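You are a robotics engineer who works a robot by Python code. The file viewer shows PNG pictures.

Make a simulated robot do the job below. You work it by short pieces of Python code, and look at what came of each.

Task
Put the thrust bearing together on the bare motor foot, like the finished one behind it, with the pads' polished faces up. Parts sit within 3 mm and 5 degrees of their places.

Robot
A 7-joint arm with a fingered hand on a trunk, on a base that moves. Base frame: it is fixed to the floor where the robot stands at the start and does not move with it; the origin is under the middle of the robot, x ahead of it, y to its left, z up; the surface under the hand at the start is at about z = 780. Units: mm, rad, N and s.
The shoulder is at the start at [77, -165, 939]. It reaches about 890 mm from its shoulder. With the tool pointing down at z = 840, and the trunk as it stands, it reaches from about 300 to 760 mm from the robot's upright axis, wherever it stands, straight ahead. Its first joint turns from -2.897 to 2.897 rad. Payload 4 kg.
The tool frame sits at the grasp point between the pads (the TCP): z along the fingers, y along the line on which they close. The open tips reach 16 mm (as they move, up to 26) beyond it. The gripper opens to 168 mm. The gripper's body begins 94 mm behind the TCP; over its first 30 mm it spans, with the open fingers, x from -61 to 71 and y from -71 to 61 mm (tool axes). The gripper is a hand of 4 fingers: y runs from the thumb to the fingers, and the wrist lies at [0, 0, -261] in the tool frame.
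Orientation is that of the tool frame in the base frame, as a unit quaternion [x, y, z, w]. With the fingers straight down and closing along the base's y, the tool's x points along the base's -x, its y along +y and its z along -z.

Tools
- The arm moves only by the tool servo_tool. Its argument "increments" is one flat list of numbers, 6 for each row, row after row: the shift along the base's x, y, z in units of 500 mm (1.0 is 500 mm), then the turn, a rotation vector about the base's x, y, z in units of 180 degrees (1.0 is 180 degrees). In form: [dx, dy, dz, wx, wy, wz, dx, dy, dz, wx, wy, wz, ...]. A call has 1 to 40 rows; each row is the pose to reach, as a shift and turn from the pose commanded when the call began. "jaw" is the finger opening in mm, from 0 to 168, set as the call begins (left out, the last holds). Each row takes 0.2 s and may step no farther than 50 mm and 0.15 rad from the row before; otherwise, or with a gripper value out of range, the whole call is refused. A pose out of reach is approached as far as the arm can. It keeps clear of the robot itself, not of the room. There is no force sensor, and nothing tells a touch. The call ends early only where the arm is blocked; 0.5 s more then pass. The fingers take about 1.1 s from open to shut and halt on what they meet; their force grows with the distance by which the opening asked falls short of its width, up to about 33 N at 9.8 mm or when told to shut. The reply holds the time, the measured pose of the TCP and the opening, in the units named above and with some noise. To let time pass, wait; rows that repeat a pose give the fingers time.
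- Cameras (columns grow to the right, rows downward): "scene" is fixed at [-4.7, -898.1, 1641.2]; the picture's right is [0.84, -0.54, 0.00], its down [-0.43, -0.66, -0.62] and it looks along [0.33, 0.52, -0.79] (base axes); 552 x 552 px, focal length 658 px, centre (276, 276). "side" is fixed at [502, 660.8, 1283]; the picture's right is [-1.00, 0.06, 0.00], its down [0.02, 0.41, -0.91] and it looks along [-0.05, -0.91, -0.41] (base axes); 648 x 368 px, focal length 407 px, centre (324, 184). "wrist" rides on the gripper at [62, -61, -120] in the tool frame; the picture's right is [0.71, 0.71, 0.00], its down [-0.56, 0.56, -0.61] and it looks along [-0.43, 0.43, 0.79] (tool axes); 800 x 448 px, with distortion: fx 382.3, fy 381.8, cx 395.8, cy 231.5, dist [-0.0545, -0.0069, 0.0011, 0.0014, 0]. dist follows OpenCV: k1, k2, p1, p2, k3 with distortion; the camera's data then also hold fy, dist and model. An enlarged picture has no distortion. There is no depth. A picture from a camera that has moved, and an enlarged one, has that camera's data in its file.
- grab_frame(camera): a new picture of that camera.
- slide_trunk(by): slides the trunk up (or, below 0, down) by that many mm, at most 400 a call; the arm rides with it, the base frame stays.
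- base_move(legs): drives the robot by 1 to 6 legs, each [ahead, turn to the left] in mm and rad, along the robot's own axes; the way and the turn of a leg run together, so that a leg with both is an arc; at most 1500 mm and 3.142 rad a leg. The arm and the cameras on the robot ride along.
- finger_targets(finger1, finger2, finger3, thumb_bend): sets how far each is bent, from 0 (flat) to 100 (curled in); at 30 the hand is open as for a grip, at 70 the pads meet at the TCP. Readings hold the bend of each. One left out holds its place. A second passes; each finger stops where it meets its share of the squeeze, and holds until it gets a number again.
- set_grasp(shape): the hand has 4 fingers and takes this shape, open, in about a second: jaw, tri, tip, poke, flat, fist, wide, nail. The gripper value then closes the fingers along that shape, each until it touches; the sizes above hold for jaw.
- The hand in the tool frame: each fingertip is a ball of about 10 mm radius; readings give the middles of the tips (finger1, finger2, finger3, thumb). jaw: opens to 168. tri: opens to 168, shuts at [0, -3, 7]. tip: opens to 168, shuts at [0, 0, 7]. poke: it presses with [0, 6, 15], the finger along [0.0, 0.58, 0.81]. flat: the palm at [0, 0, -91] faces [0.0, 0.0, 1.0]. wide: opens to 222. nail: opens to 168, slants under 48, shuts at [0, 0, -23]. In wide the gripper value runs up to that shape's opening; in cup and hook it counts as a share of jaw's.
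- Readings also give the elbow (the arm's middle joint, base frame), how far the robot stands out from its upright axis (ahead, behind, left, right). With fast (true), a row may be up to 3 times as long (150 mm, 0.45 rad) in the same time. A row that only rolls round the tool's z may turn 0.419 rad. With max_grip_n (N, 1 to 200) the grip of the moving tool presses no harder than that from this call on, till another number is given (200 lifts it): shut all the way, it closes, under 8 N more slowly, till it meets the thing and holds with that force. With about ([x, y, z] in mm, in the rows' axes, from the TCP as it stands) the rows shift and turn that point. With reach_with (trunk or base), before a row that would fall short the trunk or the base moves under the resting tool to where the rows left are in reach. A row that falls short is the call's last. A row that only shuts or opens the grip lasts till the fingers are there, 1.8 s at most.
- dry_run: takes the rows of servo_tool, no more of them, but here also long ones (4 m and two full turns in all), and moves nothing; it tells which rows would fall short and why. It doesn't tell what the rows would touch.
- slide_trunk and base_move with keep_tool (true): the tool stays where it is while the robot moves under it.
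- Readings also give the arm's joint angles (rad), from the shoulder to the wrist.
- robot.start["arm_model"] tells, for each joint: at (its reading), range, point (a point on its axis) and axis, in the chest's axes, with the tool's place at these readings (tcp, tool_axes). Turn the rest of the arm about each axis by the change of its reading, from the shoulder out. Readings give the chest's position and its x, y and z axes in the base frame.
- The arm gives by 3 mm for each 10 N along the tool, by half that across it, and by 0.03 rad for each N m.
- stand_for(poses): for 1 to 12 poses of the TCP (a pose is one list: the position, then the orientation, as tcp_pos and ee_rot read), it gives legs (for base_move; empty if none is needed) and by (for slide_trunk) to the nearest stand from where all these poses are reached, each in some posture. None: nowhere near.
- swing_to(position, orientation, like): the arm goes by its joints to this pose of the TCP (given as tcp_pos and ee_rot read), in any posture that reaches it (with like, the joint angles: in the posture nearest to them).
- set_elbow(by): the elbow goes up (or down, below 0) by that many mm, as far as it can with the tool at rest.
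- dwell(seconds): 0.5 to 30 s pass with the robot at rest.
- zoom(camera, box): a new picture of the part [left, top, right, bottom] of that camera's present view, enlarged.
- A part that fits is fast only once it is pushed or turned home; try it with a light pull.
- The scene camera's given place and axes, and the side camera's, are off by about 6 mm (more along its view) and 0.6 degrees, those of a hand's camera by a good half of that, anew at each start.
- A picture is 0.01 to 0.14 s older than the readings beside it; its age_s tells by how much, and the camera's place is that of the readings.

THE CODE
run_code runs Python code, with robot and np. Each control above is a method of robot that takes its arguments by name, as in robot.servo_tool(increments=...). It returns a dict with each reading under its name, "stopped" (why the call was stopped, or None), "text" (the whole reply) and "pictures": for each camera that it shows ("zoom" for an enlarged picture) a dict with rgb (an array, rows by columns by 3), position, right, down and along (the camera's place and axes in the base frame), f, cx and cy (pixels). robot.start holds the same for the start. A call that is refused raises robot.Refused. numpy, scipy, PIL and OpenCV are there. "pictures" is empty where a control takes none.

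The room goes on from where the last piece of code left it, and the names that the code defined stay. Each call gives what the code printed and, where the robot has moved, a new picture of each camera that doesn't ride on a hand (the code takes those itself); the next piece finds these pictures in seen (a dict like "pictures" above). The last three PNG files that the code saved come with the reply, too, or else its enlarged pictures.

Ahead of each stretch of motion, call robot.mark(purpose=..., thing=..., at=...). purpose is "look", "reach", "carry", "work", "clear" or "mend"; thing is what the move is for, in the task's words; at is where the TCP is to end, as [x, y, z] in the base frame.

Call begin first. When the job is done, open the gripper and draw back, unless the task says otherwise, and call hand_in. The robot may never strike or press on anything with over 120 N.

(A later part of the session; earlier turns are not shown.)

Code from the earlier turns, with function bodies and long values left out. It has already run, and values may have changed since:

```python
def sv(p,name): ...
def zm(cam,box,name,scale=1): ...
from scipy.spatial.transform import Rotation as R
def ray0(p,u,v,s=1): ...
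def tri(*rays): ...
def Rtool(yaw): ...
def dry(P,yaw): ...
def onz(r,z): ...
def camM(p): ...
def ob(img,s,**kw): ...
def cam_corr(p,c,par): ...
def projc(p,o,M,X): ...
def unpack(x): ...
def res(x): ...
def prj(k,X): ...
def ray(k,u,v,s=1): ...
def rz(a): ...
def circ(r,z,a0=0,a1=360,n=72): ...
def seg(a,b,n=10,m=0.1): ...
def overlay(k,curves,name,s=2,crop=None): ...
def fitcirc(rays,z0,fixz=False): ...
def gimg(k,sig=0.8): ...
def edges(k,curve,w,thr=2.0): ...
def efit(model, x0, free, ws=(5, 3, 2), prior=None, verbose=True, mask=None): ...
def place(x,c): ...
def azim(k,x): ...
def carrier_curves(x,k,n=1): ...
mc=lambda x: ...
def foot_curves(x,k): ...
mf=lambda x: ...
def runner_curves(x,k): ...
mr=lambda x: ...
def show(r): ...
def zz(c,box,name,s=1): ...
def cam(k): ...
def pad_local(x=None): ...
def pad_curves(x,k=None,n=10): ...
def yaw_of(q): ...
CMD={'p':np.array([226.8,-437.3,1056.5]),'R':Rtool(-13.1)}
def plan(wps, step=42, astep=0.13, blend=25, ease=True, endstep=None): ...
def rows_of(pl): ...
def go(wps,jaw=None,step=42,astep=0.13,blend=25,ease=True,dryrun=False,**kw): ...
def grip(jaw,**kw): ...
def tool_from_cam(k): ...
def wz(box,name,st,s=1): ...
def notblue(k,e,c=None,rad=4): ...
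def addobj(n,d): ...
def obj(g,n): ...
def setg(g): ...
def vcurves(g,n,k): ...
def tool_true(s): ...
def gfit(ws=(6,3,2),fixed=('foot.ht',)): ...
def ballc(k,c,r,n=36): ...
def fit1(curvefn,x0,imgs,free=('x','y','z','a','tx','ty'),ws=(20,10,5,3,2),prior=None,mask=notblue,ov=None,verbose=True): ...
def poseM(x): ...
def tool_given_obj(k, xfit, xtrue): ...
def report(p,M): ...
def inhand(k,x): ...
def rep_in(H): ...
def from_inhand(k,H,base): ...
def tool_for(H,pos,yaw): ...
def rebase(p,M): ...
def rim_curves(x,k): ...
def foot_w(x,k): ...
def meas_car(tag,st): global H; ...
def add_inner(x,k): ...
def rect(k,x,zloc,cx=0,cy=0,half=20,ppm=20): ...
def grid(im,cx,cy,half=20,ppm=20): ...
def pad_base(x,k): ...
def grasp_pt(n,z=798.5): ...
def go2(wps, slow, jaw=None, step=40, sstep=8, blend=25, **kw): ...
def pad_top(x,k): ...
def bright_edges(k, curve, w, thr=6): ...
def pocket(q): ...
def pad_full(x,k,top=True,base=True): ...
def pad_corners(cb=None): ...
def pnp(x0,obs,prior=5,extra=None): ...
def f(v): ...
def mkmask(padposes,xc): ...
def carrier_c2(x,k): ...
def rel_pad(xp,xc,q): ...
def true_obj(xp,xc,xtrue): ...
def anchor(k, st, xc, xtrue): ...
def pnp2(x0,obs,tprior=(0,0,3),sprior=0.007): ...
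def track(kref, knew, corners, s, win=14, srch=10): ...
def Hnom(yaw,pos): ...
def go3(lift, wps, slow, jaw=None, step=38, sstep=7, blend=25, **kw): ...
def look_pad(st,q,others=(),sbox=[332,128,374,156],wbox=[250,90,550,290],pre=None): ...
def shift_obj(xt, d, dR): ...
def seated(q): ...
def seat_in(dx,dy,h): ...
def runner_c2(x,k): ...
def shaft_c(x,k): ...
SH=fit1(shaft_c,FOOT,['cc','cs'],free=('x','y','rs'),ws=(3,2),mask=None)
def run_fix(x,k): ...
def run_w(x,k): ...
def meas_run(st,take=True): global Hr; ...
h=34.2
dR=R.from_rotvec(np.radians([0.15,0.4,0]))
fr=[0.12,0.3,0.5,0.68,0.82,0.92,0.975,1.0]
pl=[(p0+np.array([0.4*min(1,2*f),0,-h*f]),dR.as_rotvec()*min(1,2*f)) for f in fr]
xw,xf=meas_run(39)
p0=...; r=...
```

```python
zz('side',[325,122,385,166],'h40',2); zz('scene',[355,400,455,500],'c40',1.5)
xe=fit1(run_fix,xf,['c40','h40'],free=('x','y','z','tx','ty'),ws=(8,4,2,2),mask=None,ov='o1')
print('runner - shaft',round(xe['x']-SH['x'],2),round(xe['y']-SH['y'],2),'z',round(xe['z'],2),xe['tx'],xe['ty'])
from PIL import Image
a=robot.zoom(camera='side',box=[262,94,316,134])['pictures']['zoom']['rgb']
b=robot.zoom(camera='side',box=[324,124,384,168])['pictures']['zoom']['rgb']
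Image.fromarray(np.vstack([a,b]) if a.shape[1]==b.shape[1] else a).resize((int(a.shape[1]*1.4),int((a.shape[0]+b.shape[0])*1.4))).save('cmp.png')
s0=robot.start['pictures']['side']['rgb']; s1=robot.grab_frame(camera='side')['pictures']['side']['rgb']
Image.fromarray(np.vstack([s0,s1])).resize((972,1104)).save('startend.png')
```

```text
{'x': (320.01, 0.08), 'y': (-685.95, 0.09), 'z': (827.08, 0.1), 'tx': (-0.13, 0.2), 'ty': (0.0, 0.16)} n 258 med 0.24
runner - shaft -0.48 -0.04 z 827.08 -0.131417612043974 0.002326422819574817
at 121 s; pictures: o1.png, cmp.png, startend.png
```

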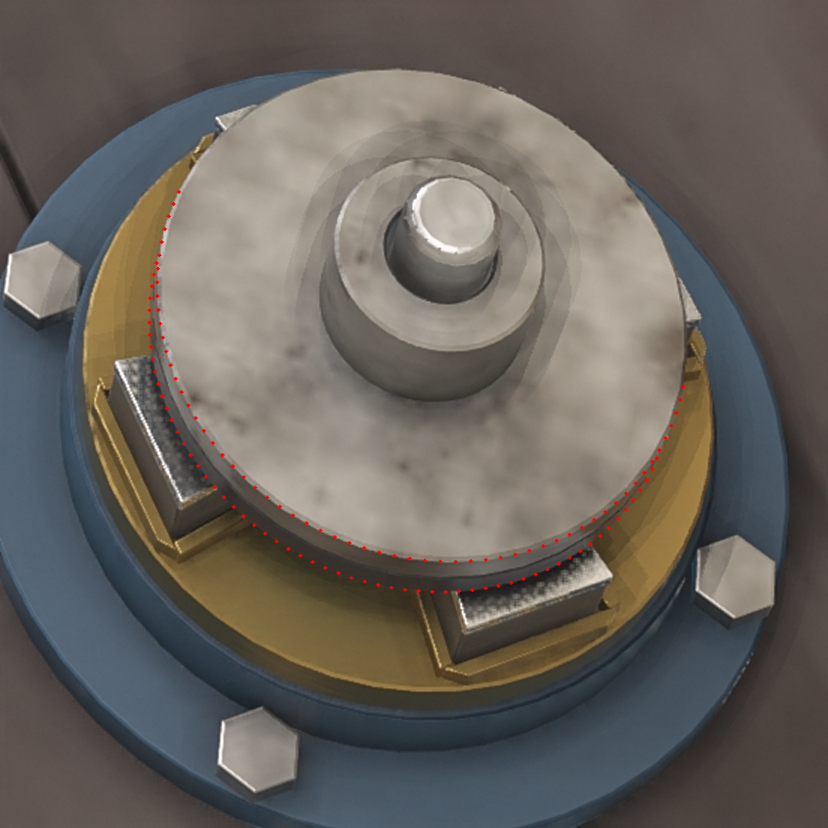

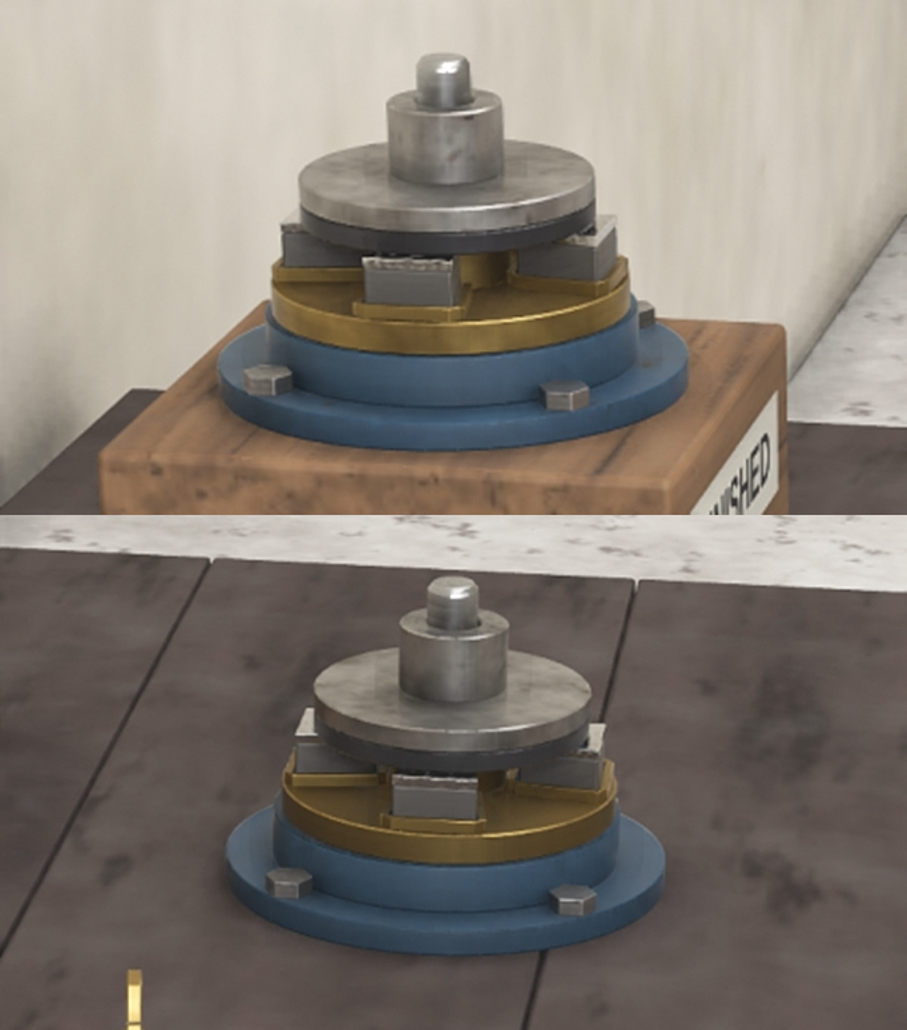

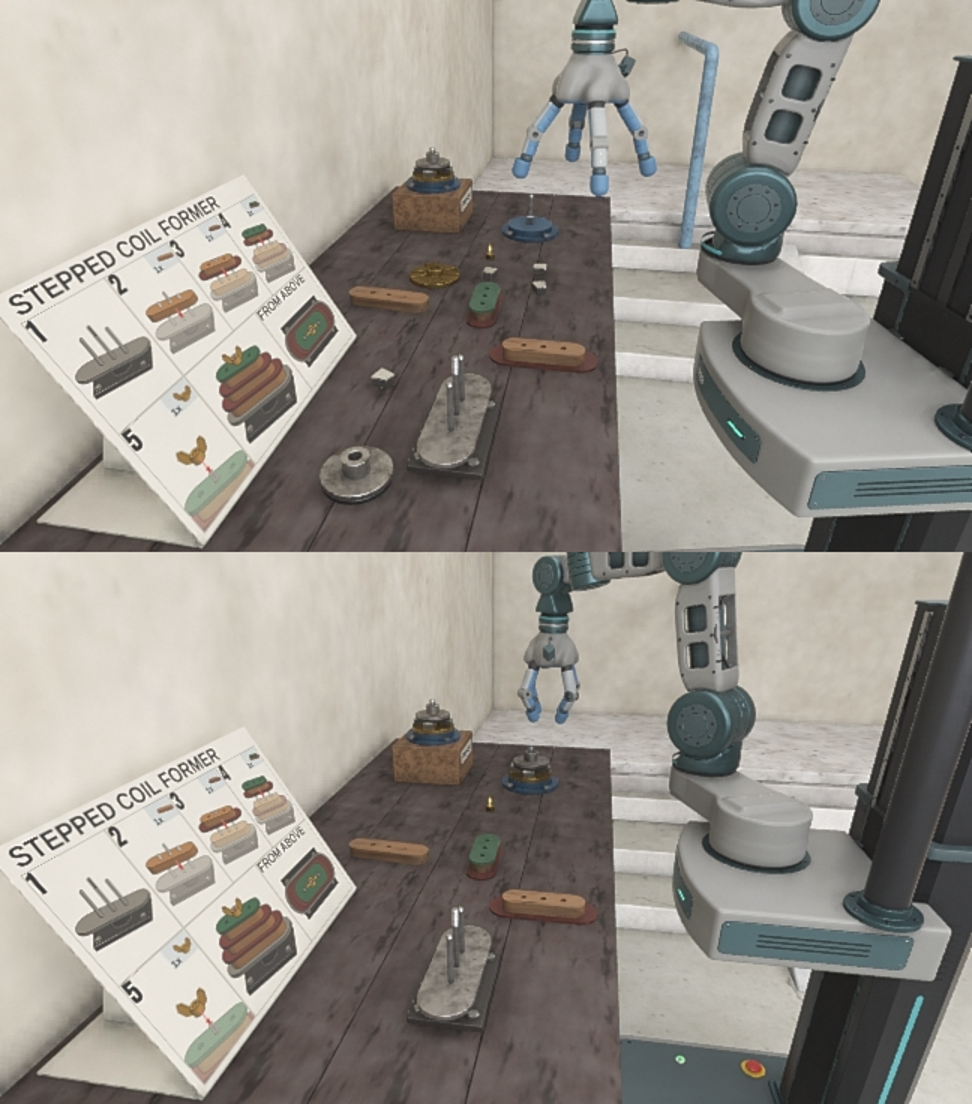

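Request:
hand_in()

```text
Handed in.
```

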